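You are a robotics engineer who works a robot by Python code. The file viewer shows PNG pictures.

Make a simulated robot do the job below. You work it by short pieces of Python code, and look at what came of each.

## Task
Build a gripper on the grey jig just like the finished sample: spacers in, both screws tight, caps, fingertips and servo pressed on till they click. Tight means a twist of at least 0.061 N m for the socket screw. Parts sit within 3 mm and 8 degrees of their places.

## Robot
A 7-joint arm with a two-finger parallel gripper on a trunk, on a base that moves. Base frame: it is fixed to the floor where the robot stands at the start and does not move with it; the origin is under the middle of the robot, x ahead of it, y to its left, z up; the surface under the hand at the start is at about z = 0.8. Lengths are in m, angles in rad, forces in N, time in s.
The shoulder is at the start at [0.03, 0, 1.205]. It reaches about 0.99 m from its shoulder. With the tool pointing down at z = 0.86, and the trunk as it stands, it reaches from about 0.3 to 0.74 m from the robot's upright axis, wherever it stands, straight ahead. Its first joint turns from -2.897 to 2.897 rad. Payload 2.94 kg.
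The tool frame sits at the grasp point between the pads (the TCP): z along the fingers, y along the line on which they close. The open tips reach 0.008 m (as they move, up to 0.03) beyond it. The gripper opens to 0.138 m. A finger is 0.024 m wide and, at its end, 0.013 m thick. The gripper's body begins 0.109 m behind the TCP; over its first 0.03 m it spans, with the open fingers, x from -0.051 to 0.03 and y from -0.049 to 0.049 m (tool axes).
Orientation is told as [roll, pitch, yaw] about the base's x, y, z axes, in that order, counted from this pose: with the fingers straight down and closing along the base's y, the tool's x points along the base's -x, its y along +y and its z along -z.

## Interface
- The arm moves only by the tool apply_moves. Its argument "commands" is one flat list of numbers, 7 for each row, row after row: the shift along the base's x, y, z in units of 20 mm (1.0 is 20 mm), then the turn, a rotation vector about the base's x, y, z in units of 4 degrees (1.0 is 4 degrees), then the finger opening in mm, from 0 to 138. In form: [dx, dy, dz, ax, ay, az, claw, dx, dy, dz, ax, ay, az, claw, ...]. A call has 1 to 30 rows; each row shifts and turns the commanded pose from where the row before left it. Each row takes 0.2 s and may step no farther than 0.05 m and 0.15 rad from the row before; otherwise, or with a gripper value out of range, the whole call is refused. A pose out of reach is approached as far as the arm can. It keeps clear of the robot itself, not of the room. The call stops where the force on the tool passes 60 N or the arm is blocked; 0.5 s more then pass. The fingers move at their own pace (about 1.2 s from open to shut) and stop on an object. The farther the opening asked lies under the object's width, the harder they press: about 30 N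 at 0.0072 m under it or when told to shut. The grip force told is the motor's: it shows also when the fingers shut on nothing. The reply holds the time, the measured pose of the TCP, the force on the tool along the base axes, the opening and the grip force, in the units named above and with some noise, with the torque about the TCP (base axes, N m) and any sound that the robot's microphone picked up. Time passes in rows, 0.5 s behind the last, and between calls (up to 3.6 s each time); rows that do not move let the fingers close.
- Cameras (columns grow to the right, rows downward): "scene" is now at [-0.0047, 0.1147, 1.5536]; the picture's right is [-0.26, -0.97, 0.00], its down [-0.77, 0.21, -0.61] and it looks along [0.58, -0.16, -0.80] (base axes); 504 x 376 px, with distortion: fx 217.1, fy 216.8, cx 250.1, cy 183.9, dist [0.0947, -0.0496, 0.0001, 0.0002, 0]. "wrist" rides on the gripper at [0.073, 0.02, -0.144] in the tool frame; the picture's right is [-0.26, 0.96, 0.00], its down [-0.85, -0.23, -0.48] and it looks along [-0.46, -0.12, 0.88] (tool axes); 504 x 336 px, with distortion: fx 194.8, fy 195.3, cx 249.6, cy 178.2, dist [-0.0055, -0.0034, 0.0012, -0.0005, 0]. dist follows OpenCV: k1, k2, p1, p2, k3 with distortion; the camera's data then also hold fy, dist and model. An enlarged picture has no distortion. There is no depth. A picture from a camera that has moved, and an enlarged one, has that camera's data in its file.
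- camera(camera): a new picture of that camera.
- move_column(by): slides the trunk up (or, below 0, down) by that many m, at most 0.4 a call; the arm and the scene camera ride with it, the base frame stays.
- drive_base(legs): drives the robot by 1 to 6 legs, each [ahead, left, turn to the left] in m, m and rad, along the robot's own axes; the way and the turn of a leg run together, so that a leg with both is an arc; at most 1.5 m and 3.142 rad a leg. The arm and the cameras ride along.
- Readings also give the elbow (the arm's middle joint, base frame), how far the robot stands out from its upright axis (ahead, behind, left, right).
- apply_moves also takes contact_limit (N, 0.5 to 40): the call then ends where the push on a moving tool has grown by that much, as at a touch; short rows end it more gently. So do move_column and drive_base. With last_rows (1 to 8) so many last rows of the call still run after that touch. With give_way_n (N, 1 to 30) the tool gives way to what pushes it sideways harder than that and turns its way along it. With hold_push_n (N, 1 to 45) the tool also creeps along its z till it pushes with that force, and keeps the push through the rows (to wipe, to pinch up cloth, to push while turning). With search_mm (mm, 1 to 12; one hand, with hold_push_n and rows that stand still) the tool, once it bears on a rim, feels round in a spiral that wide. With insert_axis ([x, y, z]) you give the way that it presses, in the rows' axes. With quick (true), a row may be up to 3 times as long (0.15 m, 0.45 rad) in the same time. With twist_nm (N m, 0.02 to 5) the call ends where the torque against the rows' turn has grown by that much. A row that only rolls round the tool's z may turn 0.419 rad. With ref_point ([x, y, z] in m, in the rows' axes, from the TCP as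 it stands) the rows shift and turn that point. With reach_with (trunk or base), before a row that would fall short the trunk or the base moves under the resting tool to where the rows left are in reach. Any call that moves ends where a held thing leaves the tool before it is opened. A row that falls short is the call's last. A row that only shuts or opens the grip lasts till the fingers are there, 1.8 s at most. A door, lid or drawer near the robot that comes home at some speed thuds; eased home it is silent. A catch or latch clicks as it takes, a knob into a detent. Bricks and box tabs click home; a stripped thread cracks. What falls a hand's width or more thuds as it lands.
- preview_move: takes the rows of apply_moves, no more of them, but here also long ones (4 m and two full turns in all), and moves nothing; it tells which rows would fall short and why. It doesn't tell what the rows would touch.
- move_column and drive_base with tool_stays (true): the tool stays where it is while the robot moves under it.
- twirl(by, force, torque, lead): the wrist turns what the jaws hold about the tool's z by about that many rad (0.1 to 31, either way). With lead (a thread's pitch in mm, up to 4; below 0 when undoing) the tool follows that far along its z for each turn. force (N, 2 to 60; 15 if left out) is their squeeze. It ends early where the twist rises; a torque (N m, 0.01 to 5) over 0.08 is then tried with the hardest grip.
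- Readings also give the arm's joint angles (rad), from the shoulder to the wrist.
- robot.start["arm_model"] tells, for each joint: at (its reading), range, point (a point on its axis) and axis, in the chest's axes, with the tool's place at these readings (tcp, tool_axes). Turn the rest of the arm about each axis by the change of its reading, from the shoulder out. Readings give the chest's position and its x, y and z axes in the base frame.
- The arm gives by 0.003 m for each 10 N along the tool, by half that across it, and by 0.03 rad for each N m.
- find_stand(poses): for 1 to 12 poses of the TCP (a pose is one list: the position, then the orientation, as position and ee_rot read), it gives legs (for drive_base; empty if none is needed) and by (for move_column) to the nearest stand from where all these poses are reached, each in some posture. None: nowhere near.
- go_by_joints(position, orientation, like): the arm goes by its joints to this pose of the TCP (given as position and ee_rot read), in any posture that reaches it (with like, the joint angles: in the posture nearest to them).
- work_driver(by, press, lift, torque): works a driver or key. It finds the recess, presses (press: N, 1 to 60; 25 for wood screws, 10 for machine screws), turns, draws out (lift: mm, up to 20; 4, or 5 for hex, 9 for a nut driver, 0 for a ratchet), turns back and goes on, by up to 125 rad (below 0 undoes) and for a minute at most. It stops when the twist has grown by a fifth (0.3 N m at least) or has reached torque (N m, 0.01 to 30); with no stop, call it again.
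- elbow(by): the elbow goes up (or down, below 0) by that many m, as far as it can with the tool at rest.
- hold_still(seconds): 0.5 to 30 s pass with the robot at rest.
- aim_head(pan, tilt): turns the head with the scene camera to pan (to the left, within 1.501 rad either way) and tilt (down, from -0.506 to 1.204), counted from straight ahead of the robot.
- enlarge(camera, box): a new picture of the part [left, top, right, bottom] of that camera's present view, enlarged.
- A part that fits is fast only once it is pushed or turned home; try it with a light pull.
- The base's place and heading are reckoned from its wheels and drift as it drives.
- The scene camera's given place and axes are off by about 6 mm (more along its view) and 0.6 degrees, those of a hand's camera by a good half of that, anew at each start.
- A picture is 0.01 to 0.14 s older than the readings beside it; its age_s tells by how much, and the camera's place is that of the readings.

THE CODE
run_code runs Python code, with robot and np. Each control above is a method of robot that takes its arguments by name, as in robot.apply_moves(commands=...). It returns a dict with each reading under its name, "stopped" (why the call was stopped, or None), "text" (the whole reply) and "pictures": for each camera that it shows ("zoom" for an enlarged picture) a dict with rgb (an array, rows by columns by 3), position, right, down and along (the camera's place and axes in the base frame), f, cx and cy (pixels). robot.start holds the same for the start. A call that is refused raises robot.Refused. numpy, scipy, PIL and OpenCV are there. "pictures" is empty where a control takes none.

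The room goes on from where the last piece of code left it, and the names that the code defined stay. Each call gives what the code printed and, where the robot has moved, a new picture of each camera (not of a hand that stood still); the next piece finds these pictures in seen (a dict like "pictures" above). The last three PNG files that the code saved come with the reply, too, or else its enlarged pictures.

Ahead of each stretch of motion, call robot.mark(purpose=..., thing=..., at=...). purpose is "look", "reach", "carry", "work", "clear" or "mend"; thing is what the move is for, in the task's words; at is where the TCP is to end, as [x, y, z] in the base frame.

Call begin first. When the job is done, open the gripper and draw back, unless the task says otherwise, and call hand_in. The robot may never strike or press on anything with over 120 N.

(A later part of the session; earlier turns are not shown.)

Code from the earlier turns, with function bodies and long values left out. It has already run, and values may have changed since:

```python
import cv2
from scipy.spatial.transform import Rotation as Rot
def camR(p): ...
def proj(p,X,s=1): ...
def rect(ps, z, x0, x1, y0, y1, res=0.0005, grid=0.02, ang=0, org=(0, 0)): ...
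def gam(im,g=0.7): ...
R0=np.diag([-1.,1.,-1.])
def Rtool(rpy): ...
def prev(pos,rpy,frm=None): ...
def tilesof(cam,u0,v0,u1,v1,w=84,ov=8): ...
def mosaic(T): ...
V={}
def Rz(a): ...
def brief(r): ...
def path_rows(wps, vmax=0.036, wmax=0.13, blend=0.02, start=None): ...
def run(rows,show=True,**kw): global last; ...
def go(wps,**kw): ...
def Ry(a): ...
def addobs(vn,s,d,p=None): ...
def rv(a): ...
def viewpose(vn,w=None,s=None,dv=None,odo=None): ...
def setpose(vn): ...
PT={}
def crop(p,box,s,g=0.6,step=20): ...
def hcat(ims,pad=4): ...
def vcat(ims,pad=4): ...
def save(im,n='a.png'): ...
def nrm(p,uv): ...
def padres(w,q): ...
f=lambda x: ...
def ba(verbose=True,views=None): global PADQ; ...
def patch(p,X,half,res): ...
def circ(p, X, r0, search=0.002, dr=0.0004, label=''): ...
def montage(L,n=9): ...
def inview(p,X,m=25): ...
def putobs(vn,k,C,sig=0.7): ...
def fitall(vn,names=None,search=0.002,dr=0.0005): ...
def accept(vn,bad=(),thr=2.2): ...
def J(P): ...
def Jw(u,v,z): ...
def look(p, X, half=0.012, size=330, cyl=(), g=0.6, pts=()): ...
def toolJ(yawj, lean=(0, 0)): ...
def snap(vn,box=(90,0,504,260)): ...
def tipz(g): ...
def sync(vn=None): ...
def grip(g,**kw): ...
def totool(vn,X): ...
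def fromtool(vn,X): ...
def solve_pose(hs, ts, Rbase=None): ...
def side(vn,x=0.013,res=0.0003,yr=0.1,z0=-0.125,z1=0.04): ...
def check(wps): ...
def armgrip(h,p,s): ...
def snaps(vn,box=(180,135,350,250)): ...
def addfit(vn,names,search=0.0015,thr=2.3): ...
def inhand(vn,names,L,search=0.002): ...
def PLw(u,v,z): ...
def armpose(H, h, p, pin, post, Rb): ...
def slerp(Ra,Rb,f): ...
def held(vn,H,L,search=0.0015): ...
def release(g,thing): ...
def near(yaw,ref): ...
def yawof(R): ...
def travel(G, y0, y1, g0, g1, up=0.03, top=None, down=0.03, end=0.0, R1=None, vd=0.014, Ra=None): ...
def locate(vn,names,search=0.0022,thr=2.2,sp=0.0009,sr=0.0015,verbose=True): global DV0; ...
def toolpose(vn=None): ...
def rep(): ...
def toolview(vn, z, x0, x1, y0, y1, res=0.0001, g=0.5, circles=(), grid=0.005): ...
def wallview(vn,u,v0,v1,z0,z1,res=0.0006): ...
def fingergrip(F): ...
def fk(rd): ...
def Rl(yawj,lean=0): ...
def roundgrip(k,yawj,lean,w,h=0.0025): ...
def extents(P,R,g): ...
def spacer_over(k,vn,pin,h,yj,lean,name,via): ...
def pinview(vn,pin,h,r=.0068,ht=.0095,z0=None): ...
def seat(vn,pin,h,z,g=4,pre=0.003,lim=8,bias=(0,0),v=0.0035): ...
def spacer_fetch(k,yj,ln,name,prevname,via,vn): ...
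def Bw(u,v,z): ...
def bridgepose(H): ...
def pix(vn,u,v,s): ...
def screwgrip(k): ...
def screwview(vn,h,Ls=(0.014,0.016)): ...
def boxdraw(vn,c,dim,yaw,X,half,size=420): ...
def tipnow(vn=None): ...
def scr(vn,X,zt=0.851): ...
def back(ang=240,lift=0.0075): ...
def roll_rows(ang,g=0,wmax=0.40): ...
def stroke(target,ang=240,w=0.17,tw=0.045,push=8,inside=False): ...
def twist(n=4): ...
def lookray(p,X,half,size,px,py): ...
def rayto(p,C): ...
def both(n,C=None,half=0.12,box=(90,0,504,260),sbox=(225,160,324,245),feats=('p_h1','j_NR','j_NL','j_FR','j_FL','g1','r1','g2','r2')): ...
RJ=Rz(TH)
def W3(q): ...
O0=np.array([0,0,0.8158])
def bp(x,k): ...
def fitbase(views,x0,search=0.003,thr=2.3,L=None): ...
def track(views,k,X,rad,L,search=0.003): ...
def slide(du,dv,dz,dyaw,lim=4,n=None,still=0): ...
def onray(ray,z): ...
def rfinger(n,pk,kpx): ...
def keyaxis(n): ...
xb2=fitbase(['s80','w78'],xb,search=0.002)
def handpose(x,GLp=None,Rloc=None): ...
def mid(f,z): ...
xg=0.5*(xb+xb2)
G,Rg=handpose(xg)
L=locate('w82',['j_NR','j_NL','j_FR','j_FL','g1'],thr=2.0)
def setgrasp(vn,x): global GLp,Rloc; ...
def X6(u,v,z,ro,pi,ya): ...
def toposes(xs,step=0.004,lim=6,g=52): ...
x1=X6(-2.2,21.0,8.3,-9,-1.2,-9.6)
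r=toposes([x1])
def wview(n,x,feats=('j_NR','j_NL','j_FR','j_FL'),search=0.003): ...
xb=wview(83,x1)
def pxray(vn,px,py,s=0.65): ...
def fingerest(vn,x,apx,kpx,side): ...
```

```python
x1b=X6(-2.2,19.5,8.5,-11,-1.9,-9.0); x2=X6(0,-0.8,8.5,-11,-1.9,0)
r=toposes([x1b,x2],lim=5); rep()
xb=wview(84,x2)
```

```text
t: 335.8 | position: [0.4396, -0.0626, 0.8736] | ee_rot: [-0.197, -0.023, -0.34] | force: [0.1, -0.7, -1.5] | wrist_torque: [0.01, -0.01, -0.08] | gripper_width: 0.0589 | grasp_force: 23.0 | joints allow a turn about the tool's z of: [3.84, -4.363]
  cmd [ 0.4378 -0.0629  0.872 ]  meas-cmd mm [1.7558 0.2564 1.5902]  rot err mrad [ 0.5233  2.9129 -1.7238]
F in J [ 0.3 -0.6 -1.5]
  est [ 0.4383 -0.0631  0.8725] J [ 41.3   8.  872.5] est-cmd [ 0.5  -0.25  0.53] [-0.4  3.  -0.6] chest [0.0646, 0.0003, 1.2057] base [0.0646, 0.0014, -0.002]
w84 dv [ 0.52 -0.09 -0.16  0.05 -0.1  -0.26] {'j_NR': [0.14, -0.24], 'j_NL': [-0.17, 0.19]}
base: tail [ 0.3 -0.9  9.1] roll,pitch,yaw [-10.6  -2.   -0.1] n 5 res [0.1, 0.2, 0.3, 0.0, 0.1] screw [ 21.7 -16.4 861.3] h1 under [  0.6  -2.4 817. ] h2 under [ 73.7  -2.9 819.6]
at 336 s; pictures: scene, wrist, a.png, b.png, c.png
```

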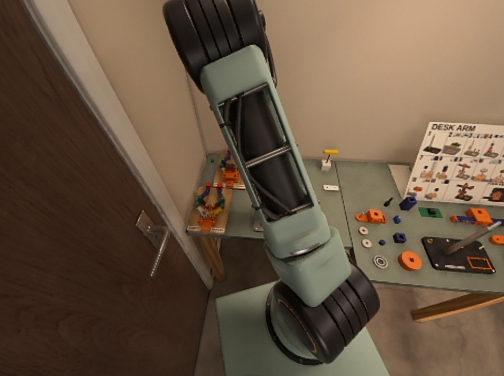

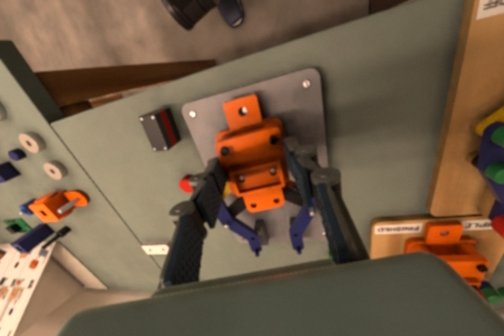

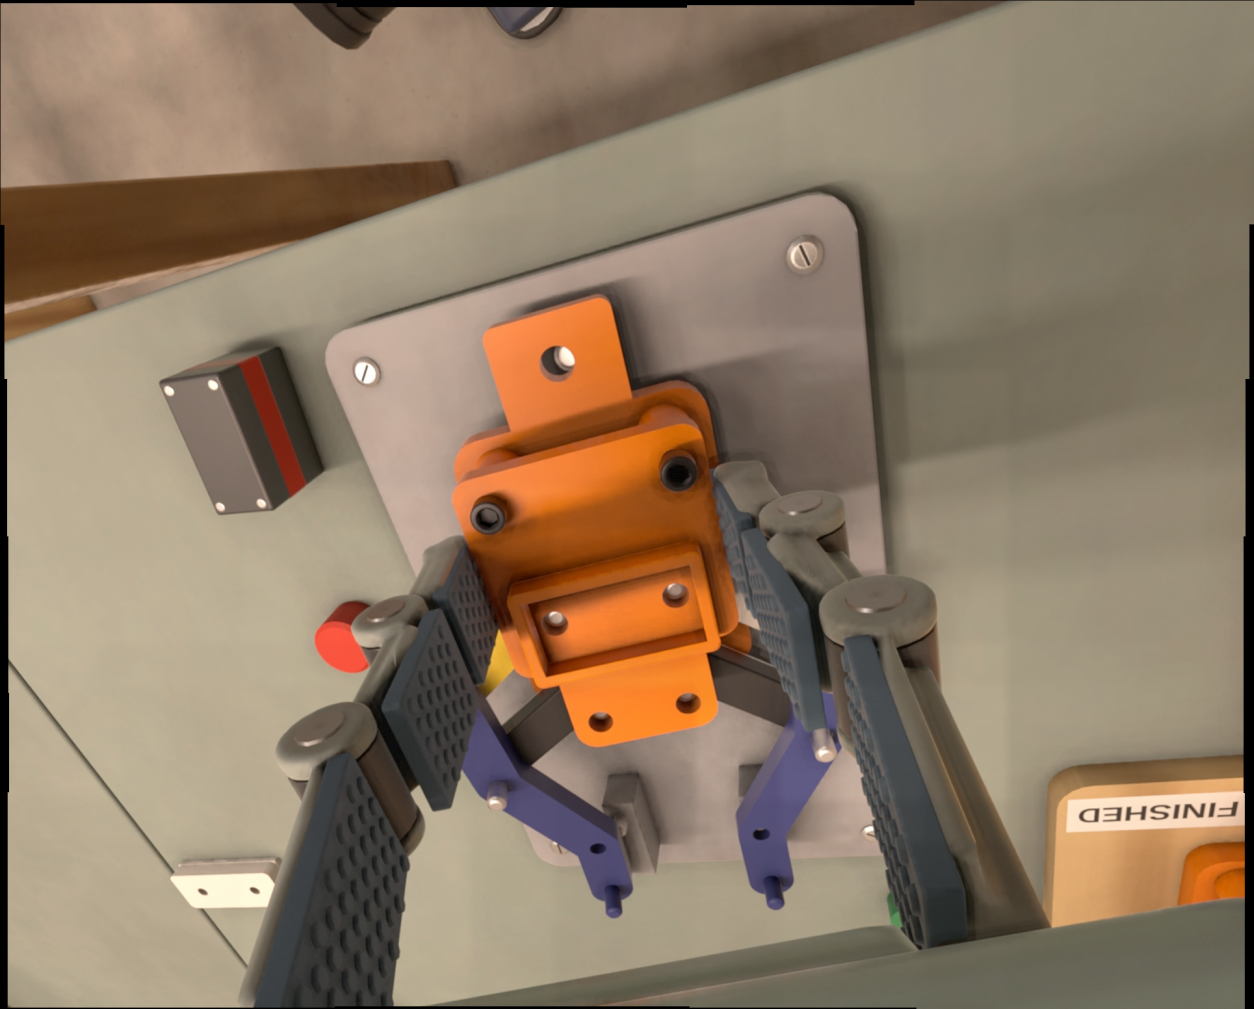

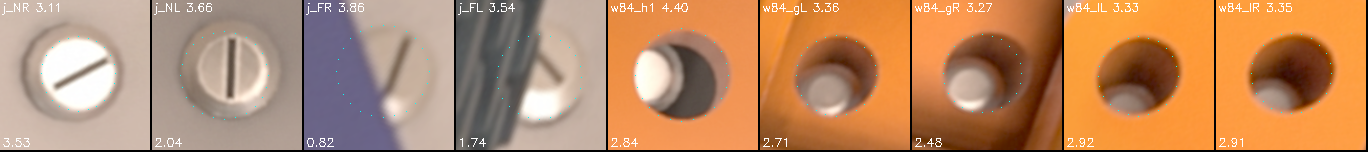

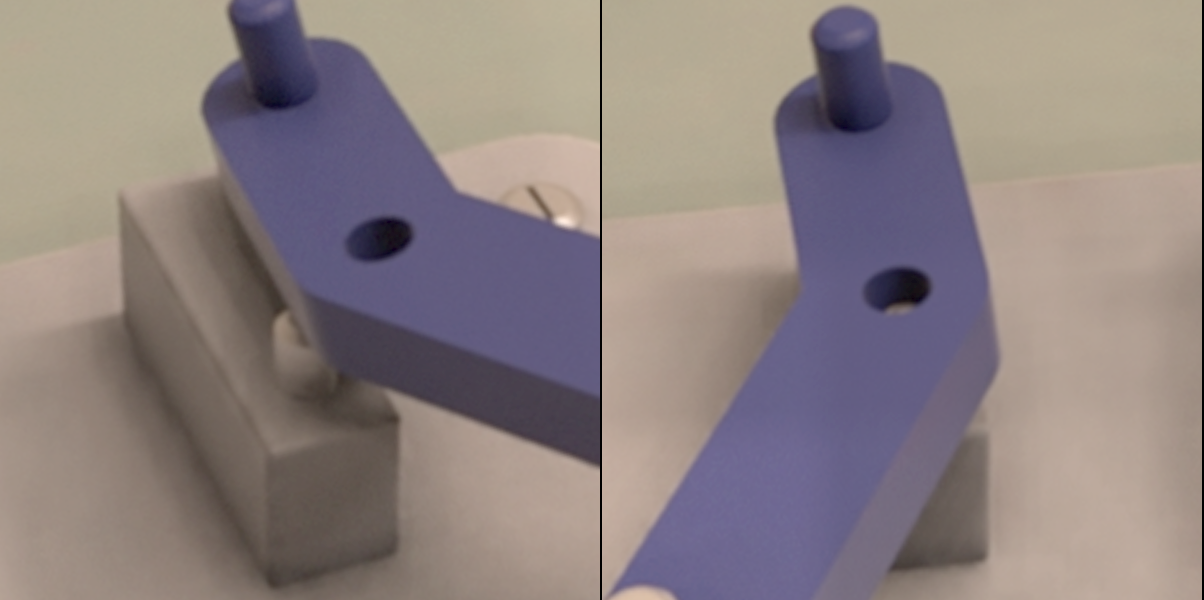

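```python
fingerest('w84',xb,(497,804),(598,849),'R'); fingerest('w84',xb,(824,755),(761,835),'L')
for px in ((598,849),(761,835)):
    ra=pxray('w84',*px); print([(J(onray(ra,z))*1000).round(1) for z in (0.834,0.838,0.842)])
ra=pxray('w84',614,910); print('peg',[(J(onray(ra,z))*1000).round(1) for z in (0.842,0.846,0.850)])
save(look(V['w84'],Jw(0.125,0,0.835),0.065,1300,g=0.55),'a.png')
```

```text
R a [113.  -47.3 858.3] hole [151.5 -28.9 842.6]
L a [119.4  47.5 840.6] hole [157.6  23.9 834.2]
[array([161.1, -33.1, 834. ]), array([156.6, -31.2, 838. ]), array([152.2, -29.2, 842. ])]
[array([157.8,  23.8, 834. ]), array([153.4,  24.5, 838. ]), array([149.1,  25.1, 842. ])]
peg [array([183.5, -31.9, 842. ]), array([178.3, -29.8, 846. ]), array([173.1, -27.8, 850. ])]
at 336 s; pictures: a.png
```

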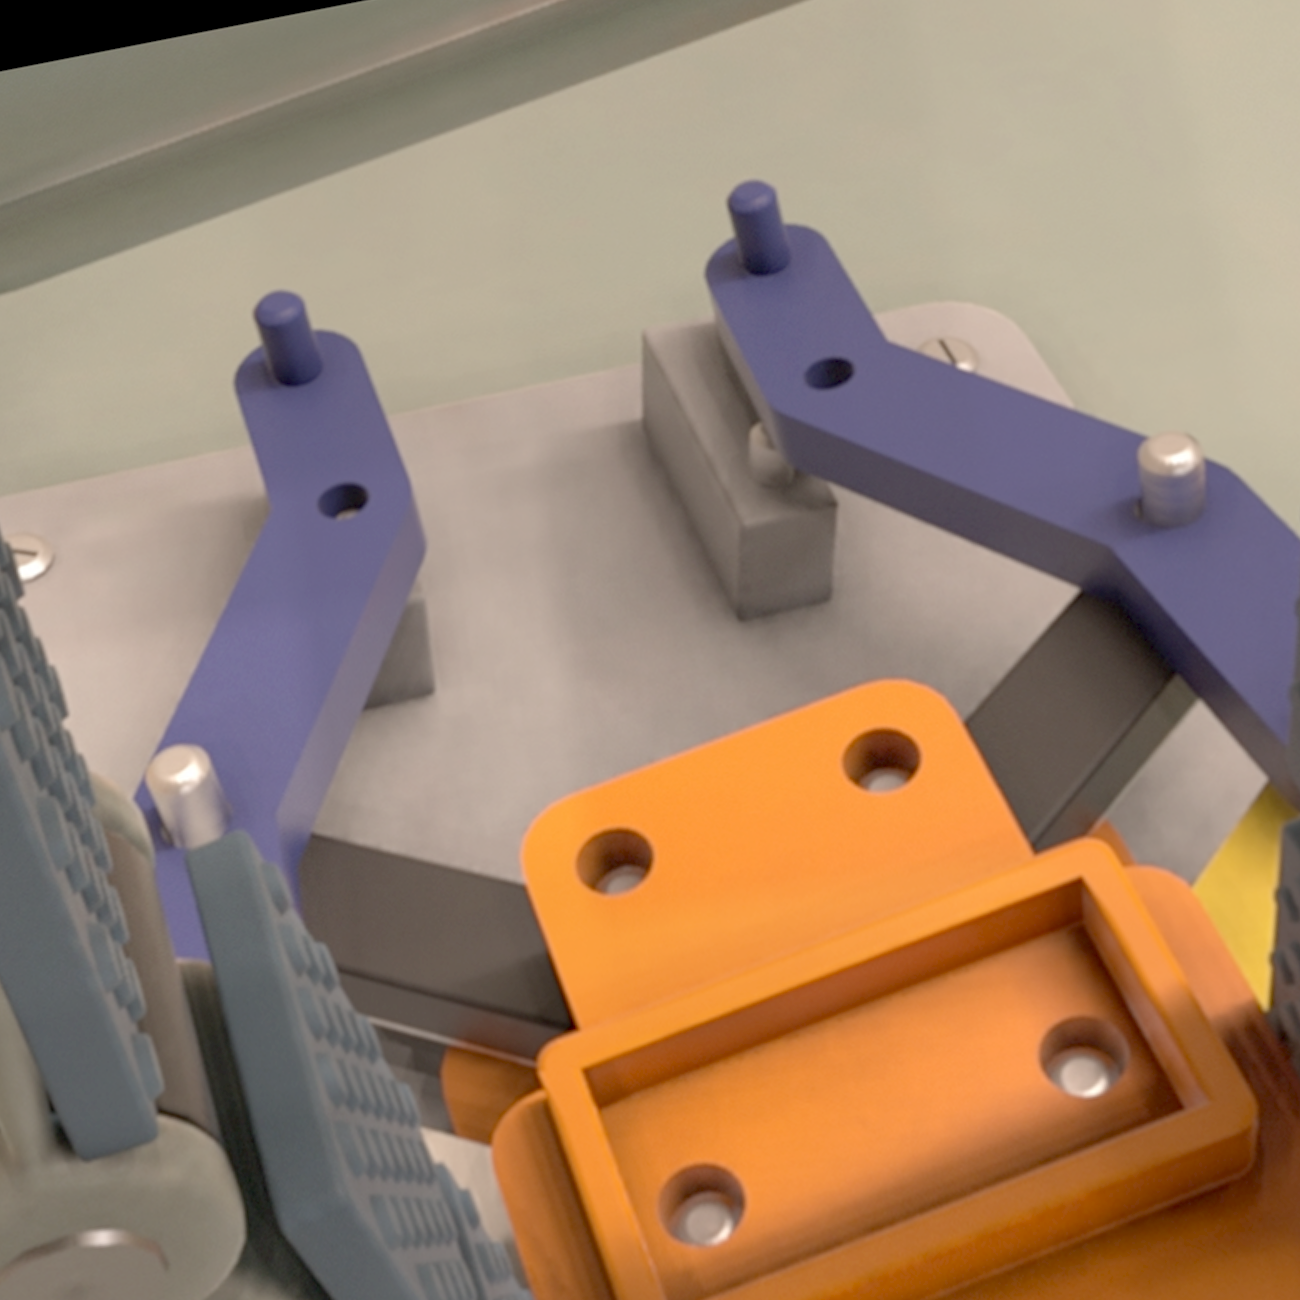

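```python
x3=X6(0,2.9,8.0,-10,-1.8,0)
r=toposes([x3],lim=5,step=0.002); rep()
xb=wview(85,x3)
def refine(vn,px,z,rad):
    C,r_,s_,vis=circ(V[vn],onray(pxray(vn,*px),z),rad,0.004,0.0003,'k'); uv=proj(V[vn],C,0.65); return tuple(uv),vis
kp,v1=refine('w85',(606,850),0.841,0.0027); print(kp)
ra=pxray('w85',*kp); print([(J(onray(ra,z))*1000).round(1) for z in (0.836,0.838,0.840,0.842)])
```

```text
t: 336.9 | position: [0.439, -0.0606, 0.8723] | ee_rot: [-0.173, -0.025, -0.337] | force: [0.8, -0.2, -1.6] | wrist_torque: [0.02, 0.03, 0.02] | gripper_width: 0.0589 | grasp_force: 23.6 | joints allow a turn about the tool's z of: [3.84, -4.363]
  cmd [ 0.4389 -0.0602  0.8716]  meas-cmd mm [ 0.1072 -0.4379  0.7135]  rot err mrad [ 5.4811 -2.6908  1.312 ]
F in J [ 0.8  0.1 -1.6]
  est [ 0.4381 -0.0594  0.8716] J [ 39.8  11.4 871.6] est-cmd [-0.81  0.77  0.06] [ 3.7 -1.8  2.1] chest [0.0645, 0.0002, 1.2057] base [0.0646, 0.0015, -0.002]
w85 dv [ 1.11 -0.92  0.09 -0.16 -0.63 -0.69] {'j_NR': [0.15, -0.48], 'j_NL': [-0.18, 0.36], 'j_FR': [-0.0, 0.12], 'j_FL': [-0.06, 0.14]}
base: tail [-0.5  2.9  8.6] roll,pitch,yaw [-8.9 -2.   0.2] n 5 res [0.1, 0.1, 0.1, 0.1, 0.1] screw [ 21.  -13.5 860.3] h1 under [ -0.2   1.7 816.5] h2 under [ 72.9   1.6 819.1]
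(np.float64(602.7518151395882), np.float64(849.9927967692514))
[array([157.5, -25.9, 836. ]), array([155.3, -25. , 838. ]), array([153.1, -24.1, 840. ]), array([150.8, -23.2, 842. ])]
at 337 s; pictures: scene, wrist, a.png, b.png, c.png
```

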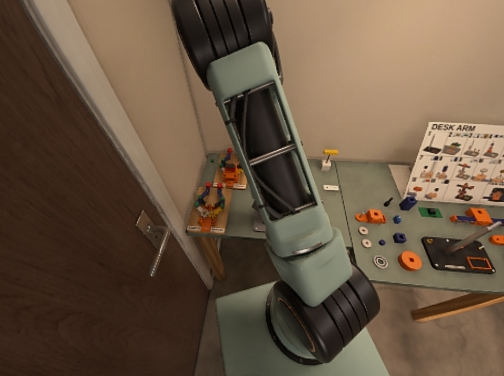

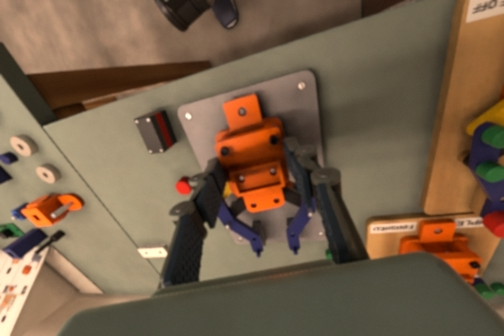

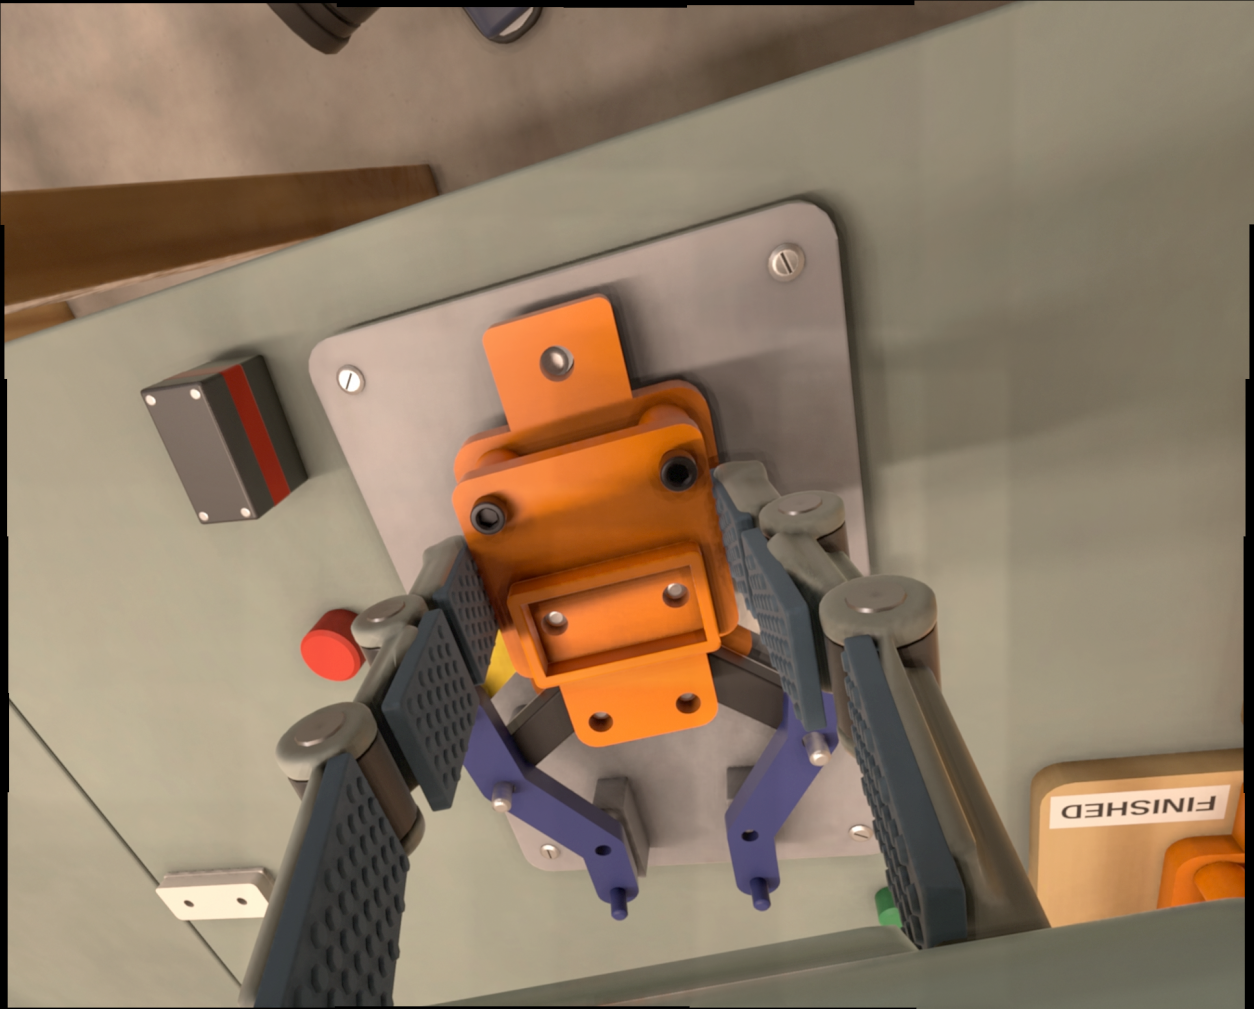

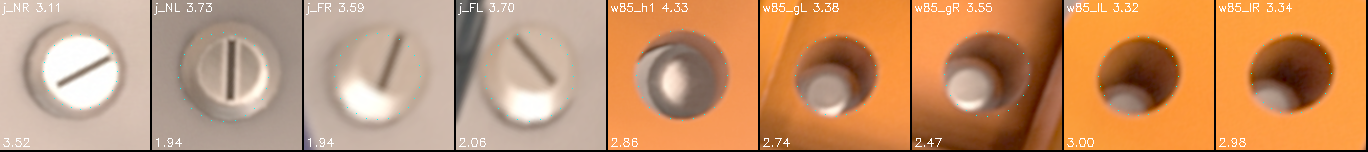

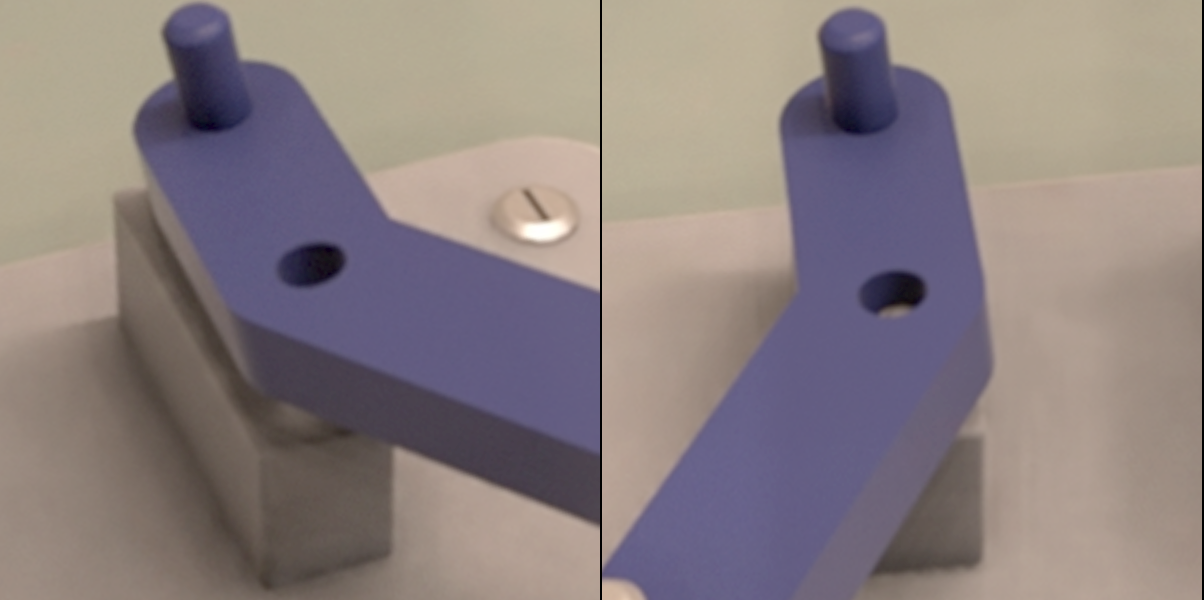

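```python
ap,v1=refine('w85',(502,805),0.855,0.0019); print(ap)
fingerest('w85',xb,(502,805),kp,'R'); fingerest('w85',xb,(819,759),(749.5,836),'L')
# finger model fit: rear pin a_R, hole and peg, as one rigid body
save(hcat([look(V['w85'],onray(pxray('w85',502,802),0.855),0.012,500,g=0.6),look(V['w85'],onray(pxray('w85',*kp),0.841),0.012,500,g=0.6),look(V['w85'],onray(pxray('w85',619,903),0.845),0.012,500,g=0.6)],2),'a.png')
print('peg from earlier views'); 
for vn in ('w64','w66','w65','w72'):
    try:
        C,r_,s_,vis=circ(V[vn],Jw(0.180,-0.0243,0.8415),0.0026,0.002,0.0003,'peg'); print(vn,(J(C)*1000).round(1),round(s_,2))
    except Exception as e: print(e)
```

```text
(np.float64(499.755789041825), np.float64(806.1787463112037))
R a [113.7 -42.8 855.8] hole [152.2 -23.7 840.8]
L a [120.1  49.8 841. ] hole [156.8  24.3 834.4]
peg from earlier views
w64 [180.1 -23.6 841.5] 2.3
w66 [180.1 -24.  841.5] 2.33
w65 [179.9 -24.3 841.5] 1.95
w72 [180.  -24.2 841.5] 2.42
at 337 s; pictures: a.png
```

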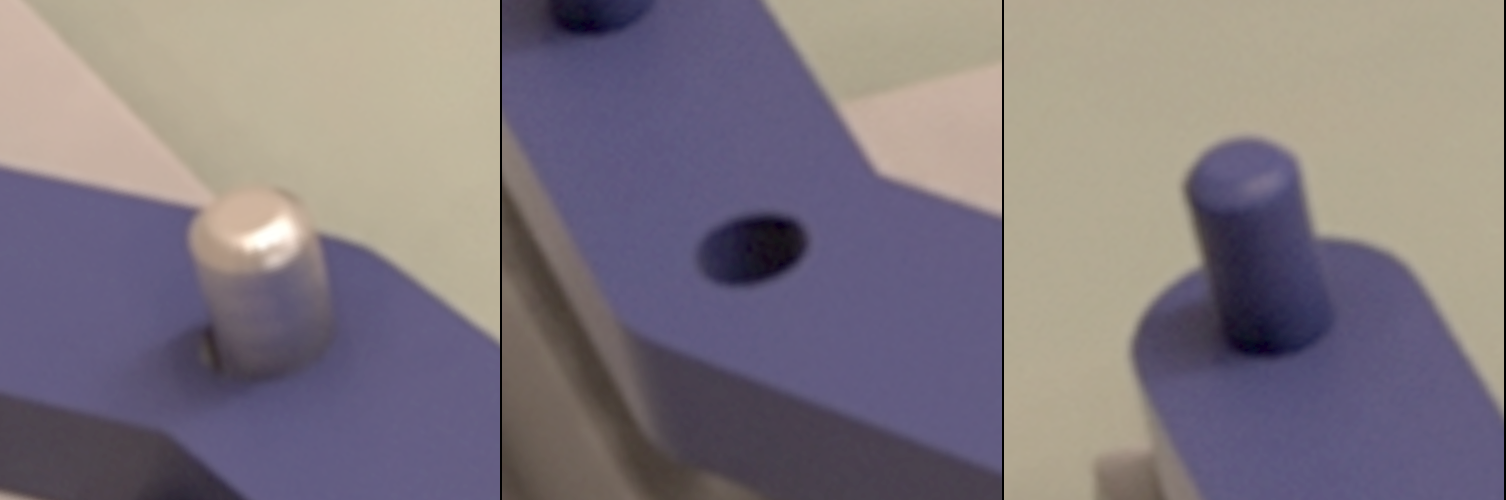

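```python
x4=X6(-4.0,6.6,8.0,-10,-1.8,0); x5=X6(0.2,1.6,7.8,-9.5,-1.6,0)
W=[handpose(x,GLp,Rloc)+(52,0.0025) for x in (x4,)]
rows=path_rows(W); end=dict(p=W[0][0],R=W[0][1],g=52)
rows+=[[0,0,0,0,0,0,52]]+path_rows([handpose(x5,GLp,Rloc)+(52,0.0025)],start=end)
r=run(rows,contact_limit=5); rep()
xb=wview(86,x5)
kp,v1=refine('w86',(609,854),0.840,0.0027); print(kp)
ra=pxray('w86',*kp); print([(J(onray(ra,z))*1000).round(1) for z in (0.836,0.838,0.840,0.842)])
```

```text
t: 339.1 | position: [0.4395, -0.0616, 0.8719] | ee_rot: [-0.166, -0.015, -0.338] | force: [1.1, 0.0, -1.9] | wrist_torque: [0.05, -0.01, -0.01] | gripper_width: 0.0589 | grasp_force: 23.4 | joints allow a turn about the tool's z of: [3.84, -4.363]
  cmd [ 0.4387 -0.0619  0.8713]  meas-cmd mm [0.8393 0.2911 0.5877]  rot err mrad [6.0102 4.0744 0.1784]
  est [ 0.4384 -0.0614  0.8708] J [ 40.8   9.6 870.8] est-cmd [-0.28  0.51 -0.51] [5.9 4.9 1.6] chest [0.0648, 0.0003, 1.2057] base [0.0646, 0.0014, -0.002]
w86 dv [ 1.48 -1.3   0.12 -0.19 -0.54 -0.62] {'j_NR': [0.07, -0.45], 'j_NL': [-0.11, 0.39], 'j_FR': [0.02, 0.14], 'j_FL': [-0.05, 0.1]}
base: tail [-0.1  1.6  8.3] roll,pitch,yaw [-8.7 -1.3  0.1] n 5 res [0.1, 0.1, 0.1, 0.0, 0.1] screw [ 21.8 -15.  859.7] h1 under [  0.1   0.4 816.2] h2 under [ 73.3   0.2 817.9]
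(np.float64(620.5126809069327), np.float64(857.3736837189149))
[array([159.7, -21. , 836. ]), array([157.4, -20.2, 838. ]), array([155.2, -19.4, 840. ]), array([153. , -18.6, 842. ])]
at 339 s; pictures: scene, wrist, a.png, b.png, c.png
```

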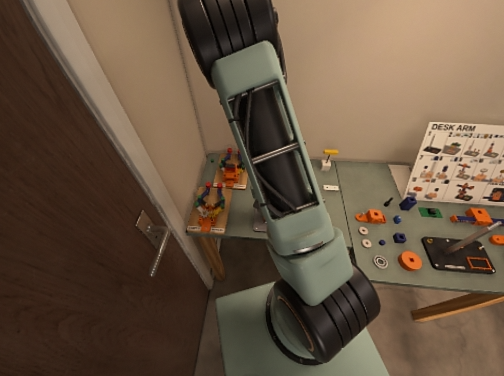

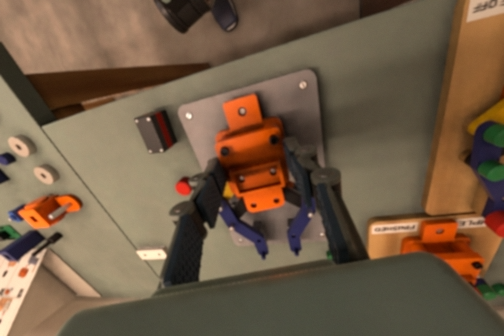

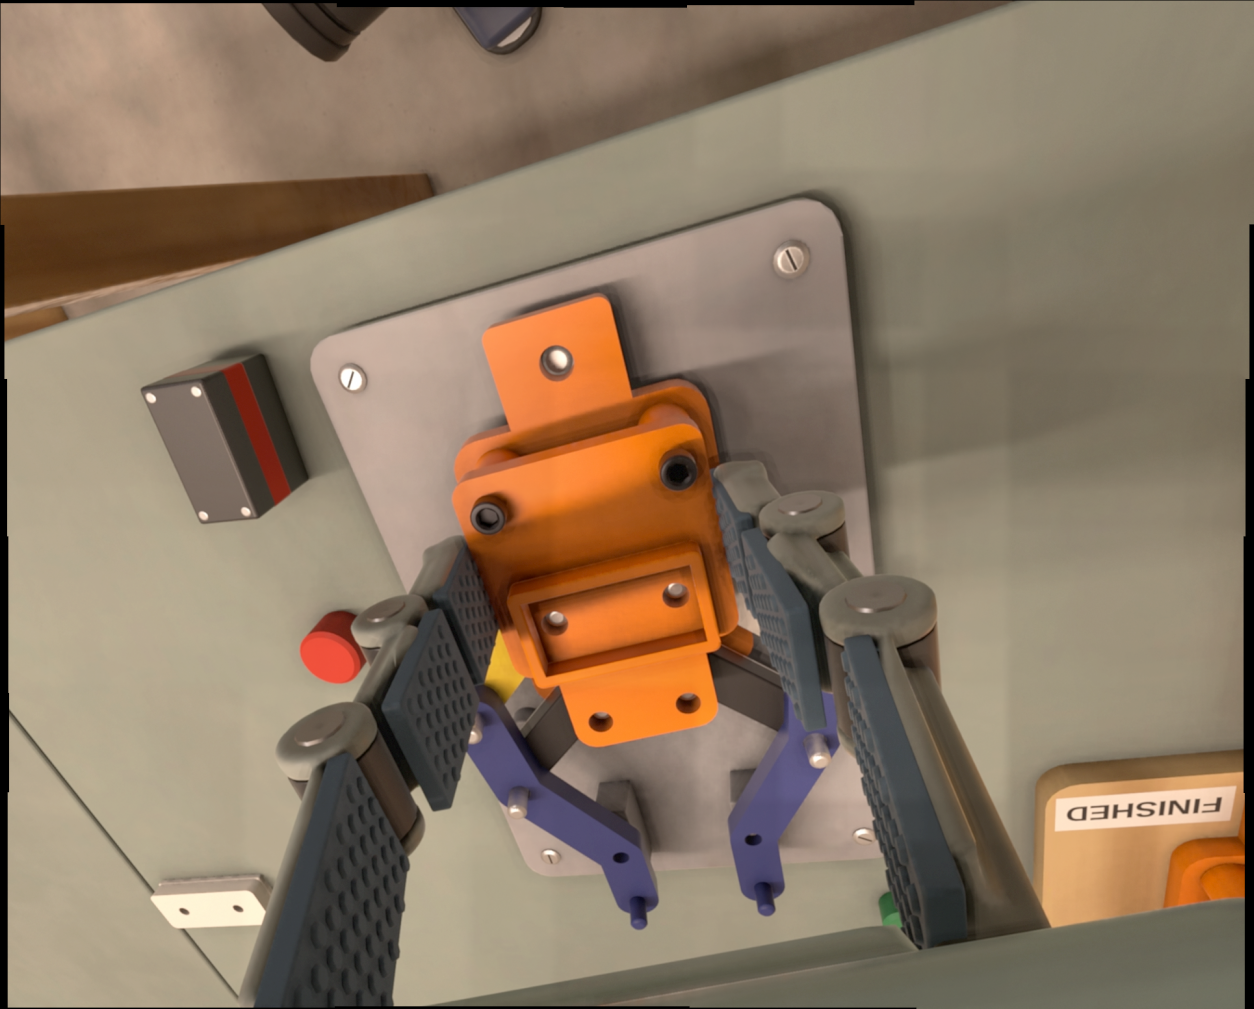

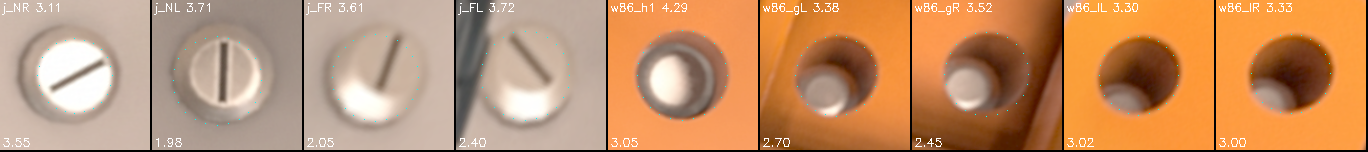

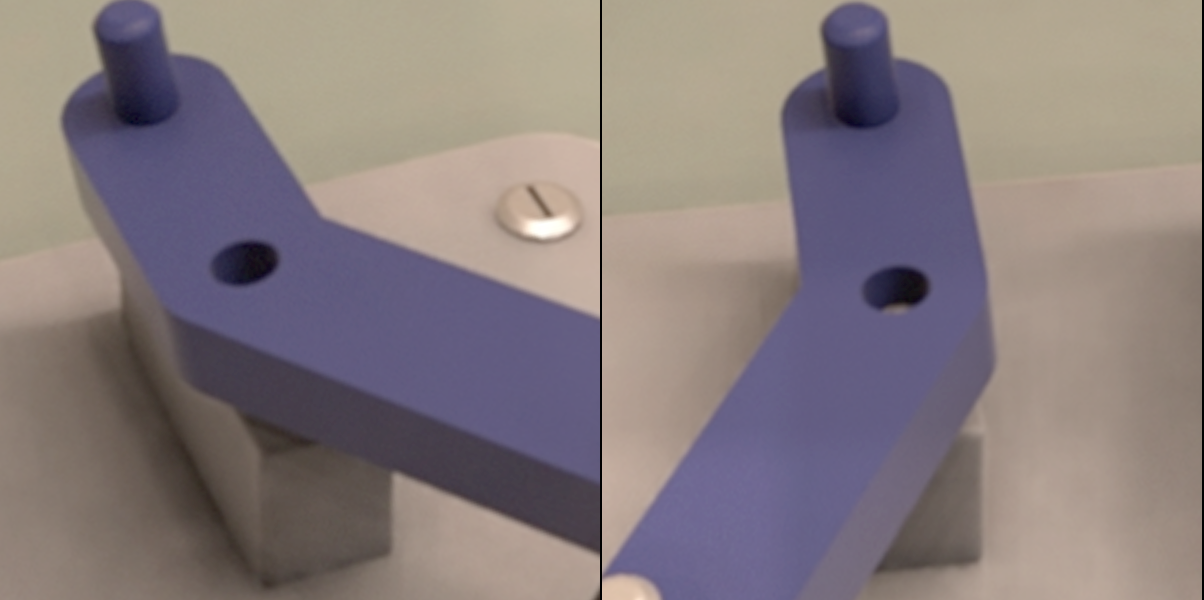

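```python
x6=X6(0.2,-1.2,7.8,-5,-1.0,0); x7=X6(0.2,-0.9,7.7,-0.8,-0.7,0)
r=toposes([x6,x7],lim=5,step=0.002); rep()
xb=wview(87,x7)
```

```text
t: 341.0 | position: [0.4357, -0.0706, 0.8713] | ee_rot: [-0.017, -0.006, -0.337] | force: [-0.3, 0.4, -0.7] | wrist_torque: [0.05, 0.03, 0.0] | gripper_width: 0.0589 | grasp_force: 23.1 | joints allow a turn about the tool's z of: [4.014, -4.189]
  cmd [ 0.4361 -0.0712  0.8712]  meas-cmd mm [-0.4068  0.6047  0.1138]  rot err mrad [ 1.3507 -0.3642  0.1063]
F in J [-0.4  0.3 -0.7]
  est [ 0.4363 -0.0718  0.871 ] J [ 42.3  -0.9 871. ] est-cmd [ 0.17 -0.61 -0.14] [1.1 0.9 1.8] chest [0.0648, 0.0004, 1.2057] base [0.0646, 0.0015, -0.002]
w87 dv [ 1.23  0.14  0.51 -0.03 -0.46 -0.58] {'j_NR': [0.01, -0.02], 'j_NL': [0.34, -0.31], 'j_FR': [-0.05, 0.21], 'j_FL': [-0.13, 0.17]}
base: tail [-0.2 -0.6  8.7] roll,pitch,yaw [-0.5 -0.7  0.2] n 5 res [0.0, 0.1, 0.1, 0.0, 0.0] screw [ 22.2 -22.1 857.2] h1 under [ -0.1  -0.7 816.5] h2 under [ 73.1  -0.9 817.4]
at 341 s; pictures: scene, wrist, a.png, b.png, c.png
```

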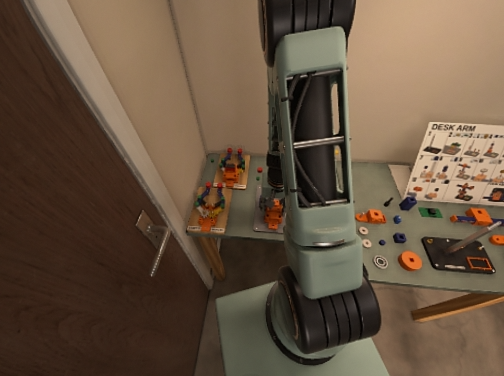

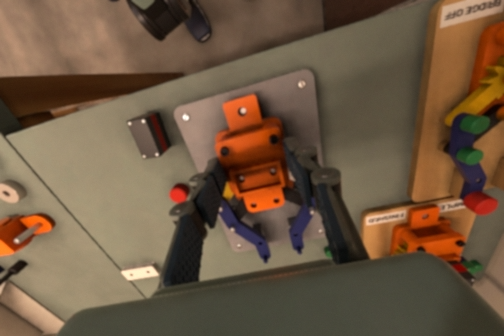

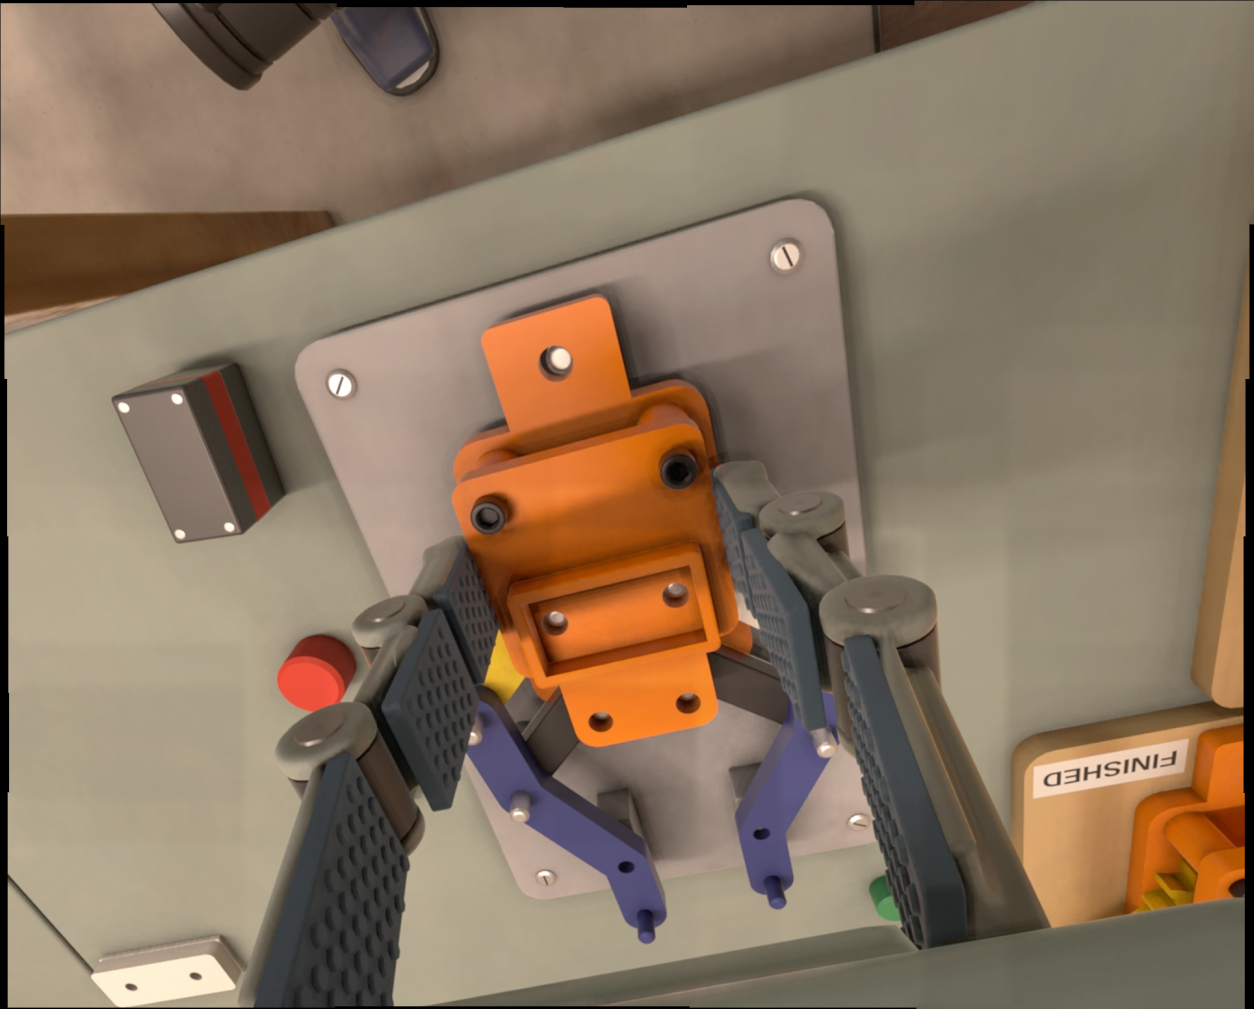

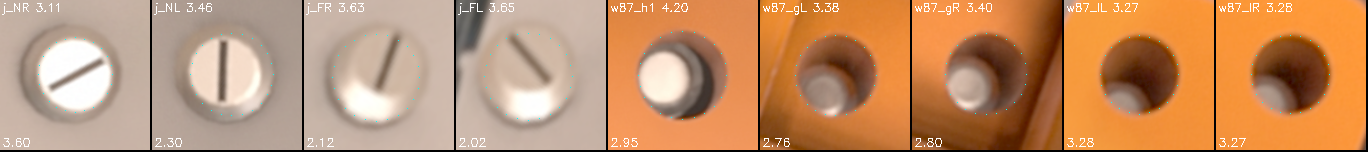

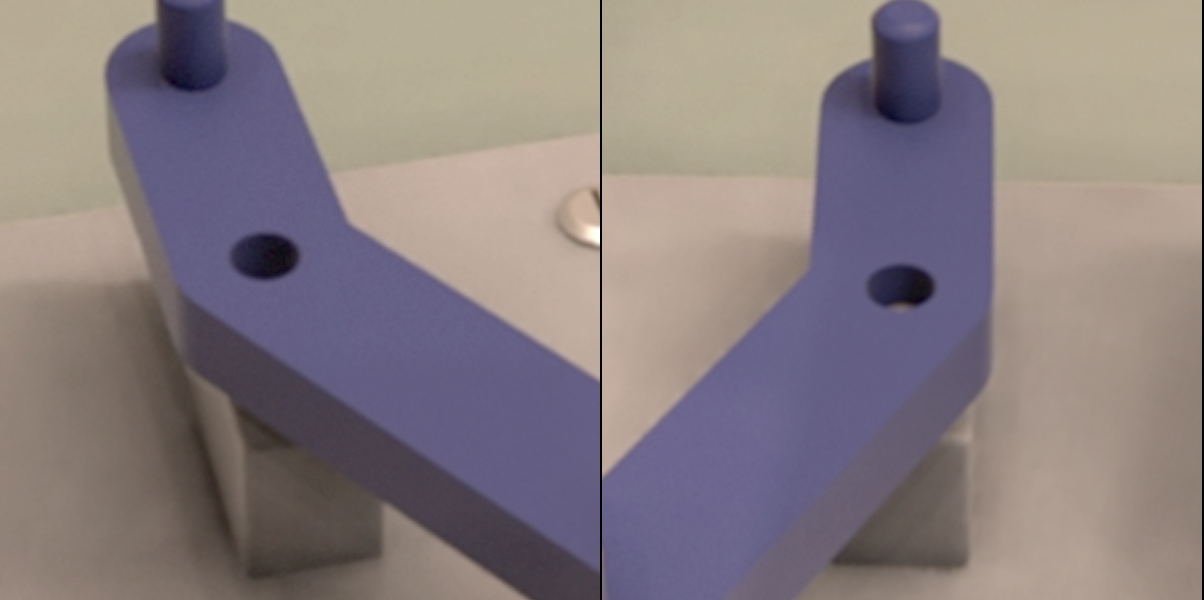

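```python
kp,v1=refine('w87',(626,867),0.838,0.0027)
ra=pxray('w87',*kp); print([(J(onray(ra,z))*1000).round(1) for z in (0.836,0.838,0.840)])
x8=X6(0.0,-4.0,7.6,-0.5,-0.6,0)
r=toposes([x8],lim=5,step=0.0015); rep()
xb=wview(88,x8)
kp,v1=refine('w88',(628,865),0.838,0.0027)
ra=pxray('w88',*kp); print([(J(onray(ra,z))*1000).round(1) for z in (0.832,0.834,0.836,0.838,0.840)])
```

```text
[array([159.5, -22.2, 836. ]), array([157.4, -21.8, 838. ]), array([155.3, -21.3, 840. ])]
t: 342.2 | position: [0.4341, -0.0733, 0.8721] | ee_rot: [-0.016, -0.008, -0.336] | force: [-0.5, -0.1, -0.9] | wrist_torque: [0.05, 0.01, 0.01] | gripper_width: 0.0589 | grasp_force: 22.8 | joints allow a turn about the tool's z of: [4.014, -4.189]
  cmd [ 0.4349 -0.0743  0.871 ]  meas-cmd mm [-0.768   1.0162  1.0845]  rot err mrad [-3.8832 -2.4619  1.0483]
F in J [-0.4 -0.3 -0.9]
  est [ 0.4355 -0.0747  0.8713] J [ 42.6  -3.9 871.3] est-cmd [ 0.68 -0.4   0.27] [-4.6 -2.   1.7] chest [0.0646, 0.0004, 1.2057] base [0.0646, 0.0015, -0.002]
w88 dv [ 0.13  0.51  0.33  0.12 -0.05  0.14] {'j_NR': [-0.16, 0.06], 'j_NL': [0.15, -0.3], 'j_FR': [-0.08, 0.02], 'j_FL': [0.11, 0.1]}
base: tail [-0.8 -3.8  8.6] roll,pitch,yaw [ 0.  -0.9  0.1] n 5 res [0.1, 0.2, 0.1, 0.1, 0.1] screw [ 21.5 -25.5 857. ] h1 under [ -0.7  -3.8 816.4] h2 under [ 72.5  -4.  817.6]
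[array([160.4, -25.3, 832. ]), array([158.3, -24.8, 834. ]), array([156.3, -24.4, 836. ]), array([154.2, -24. , 838. ]), array([152.1, -23.5, 840. ])]
at 342 s; pictures: scene, wrist, a.png, b.png, c.png
```

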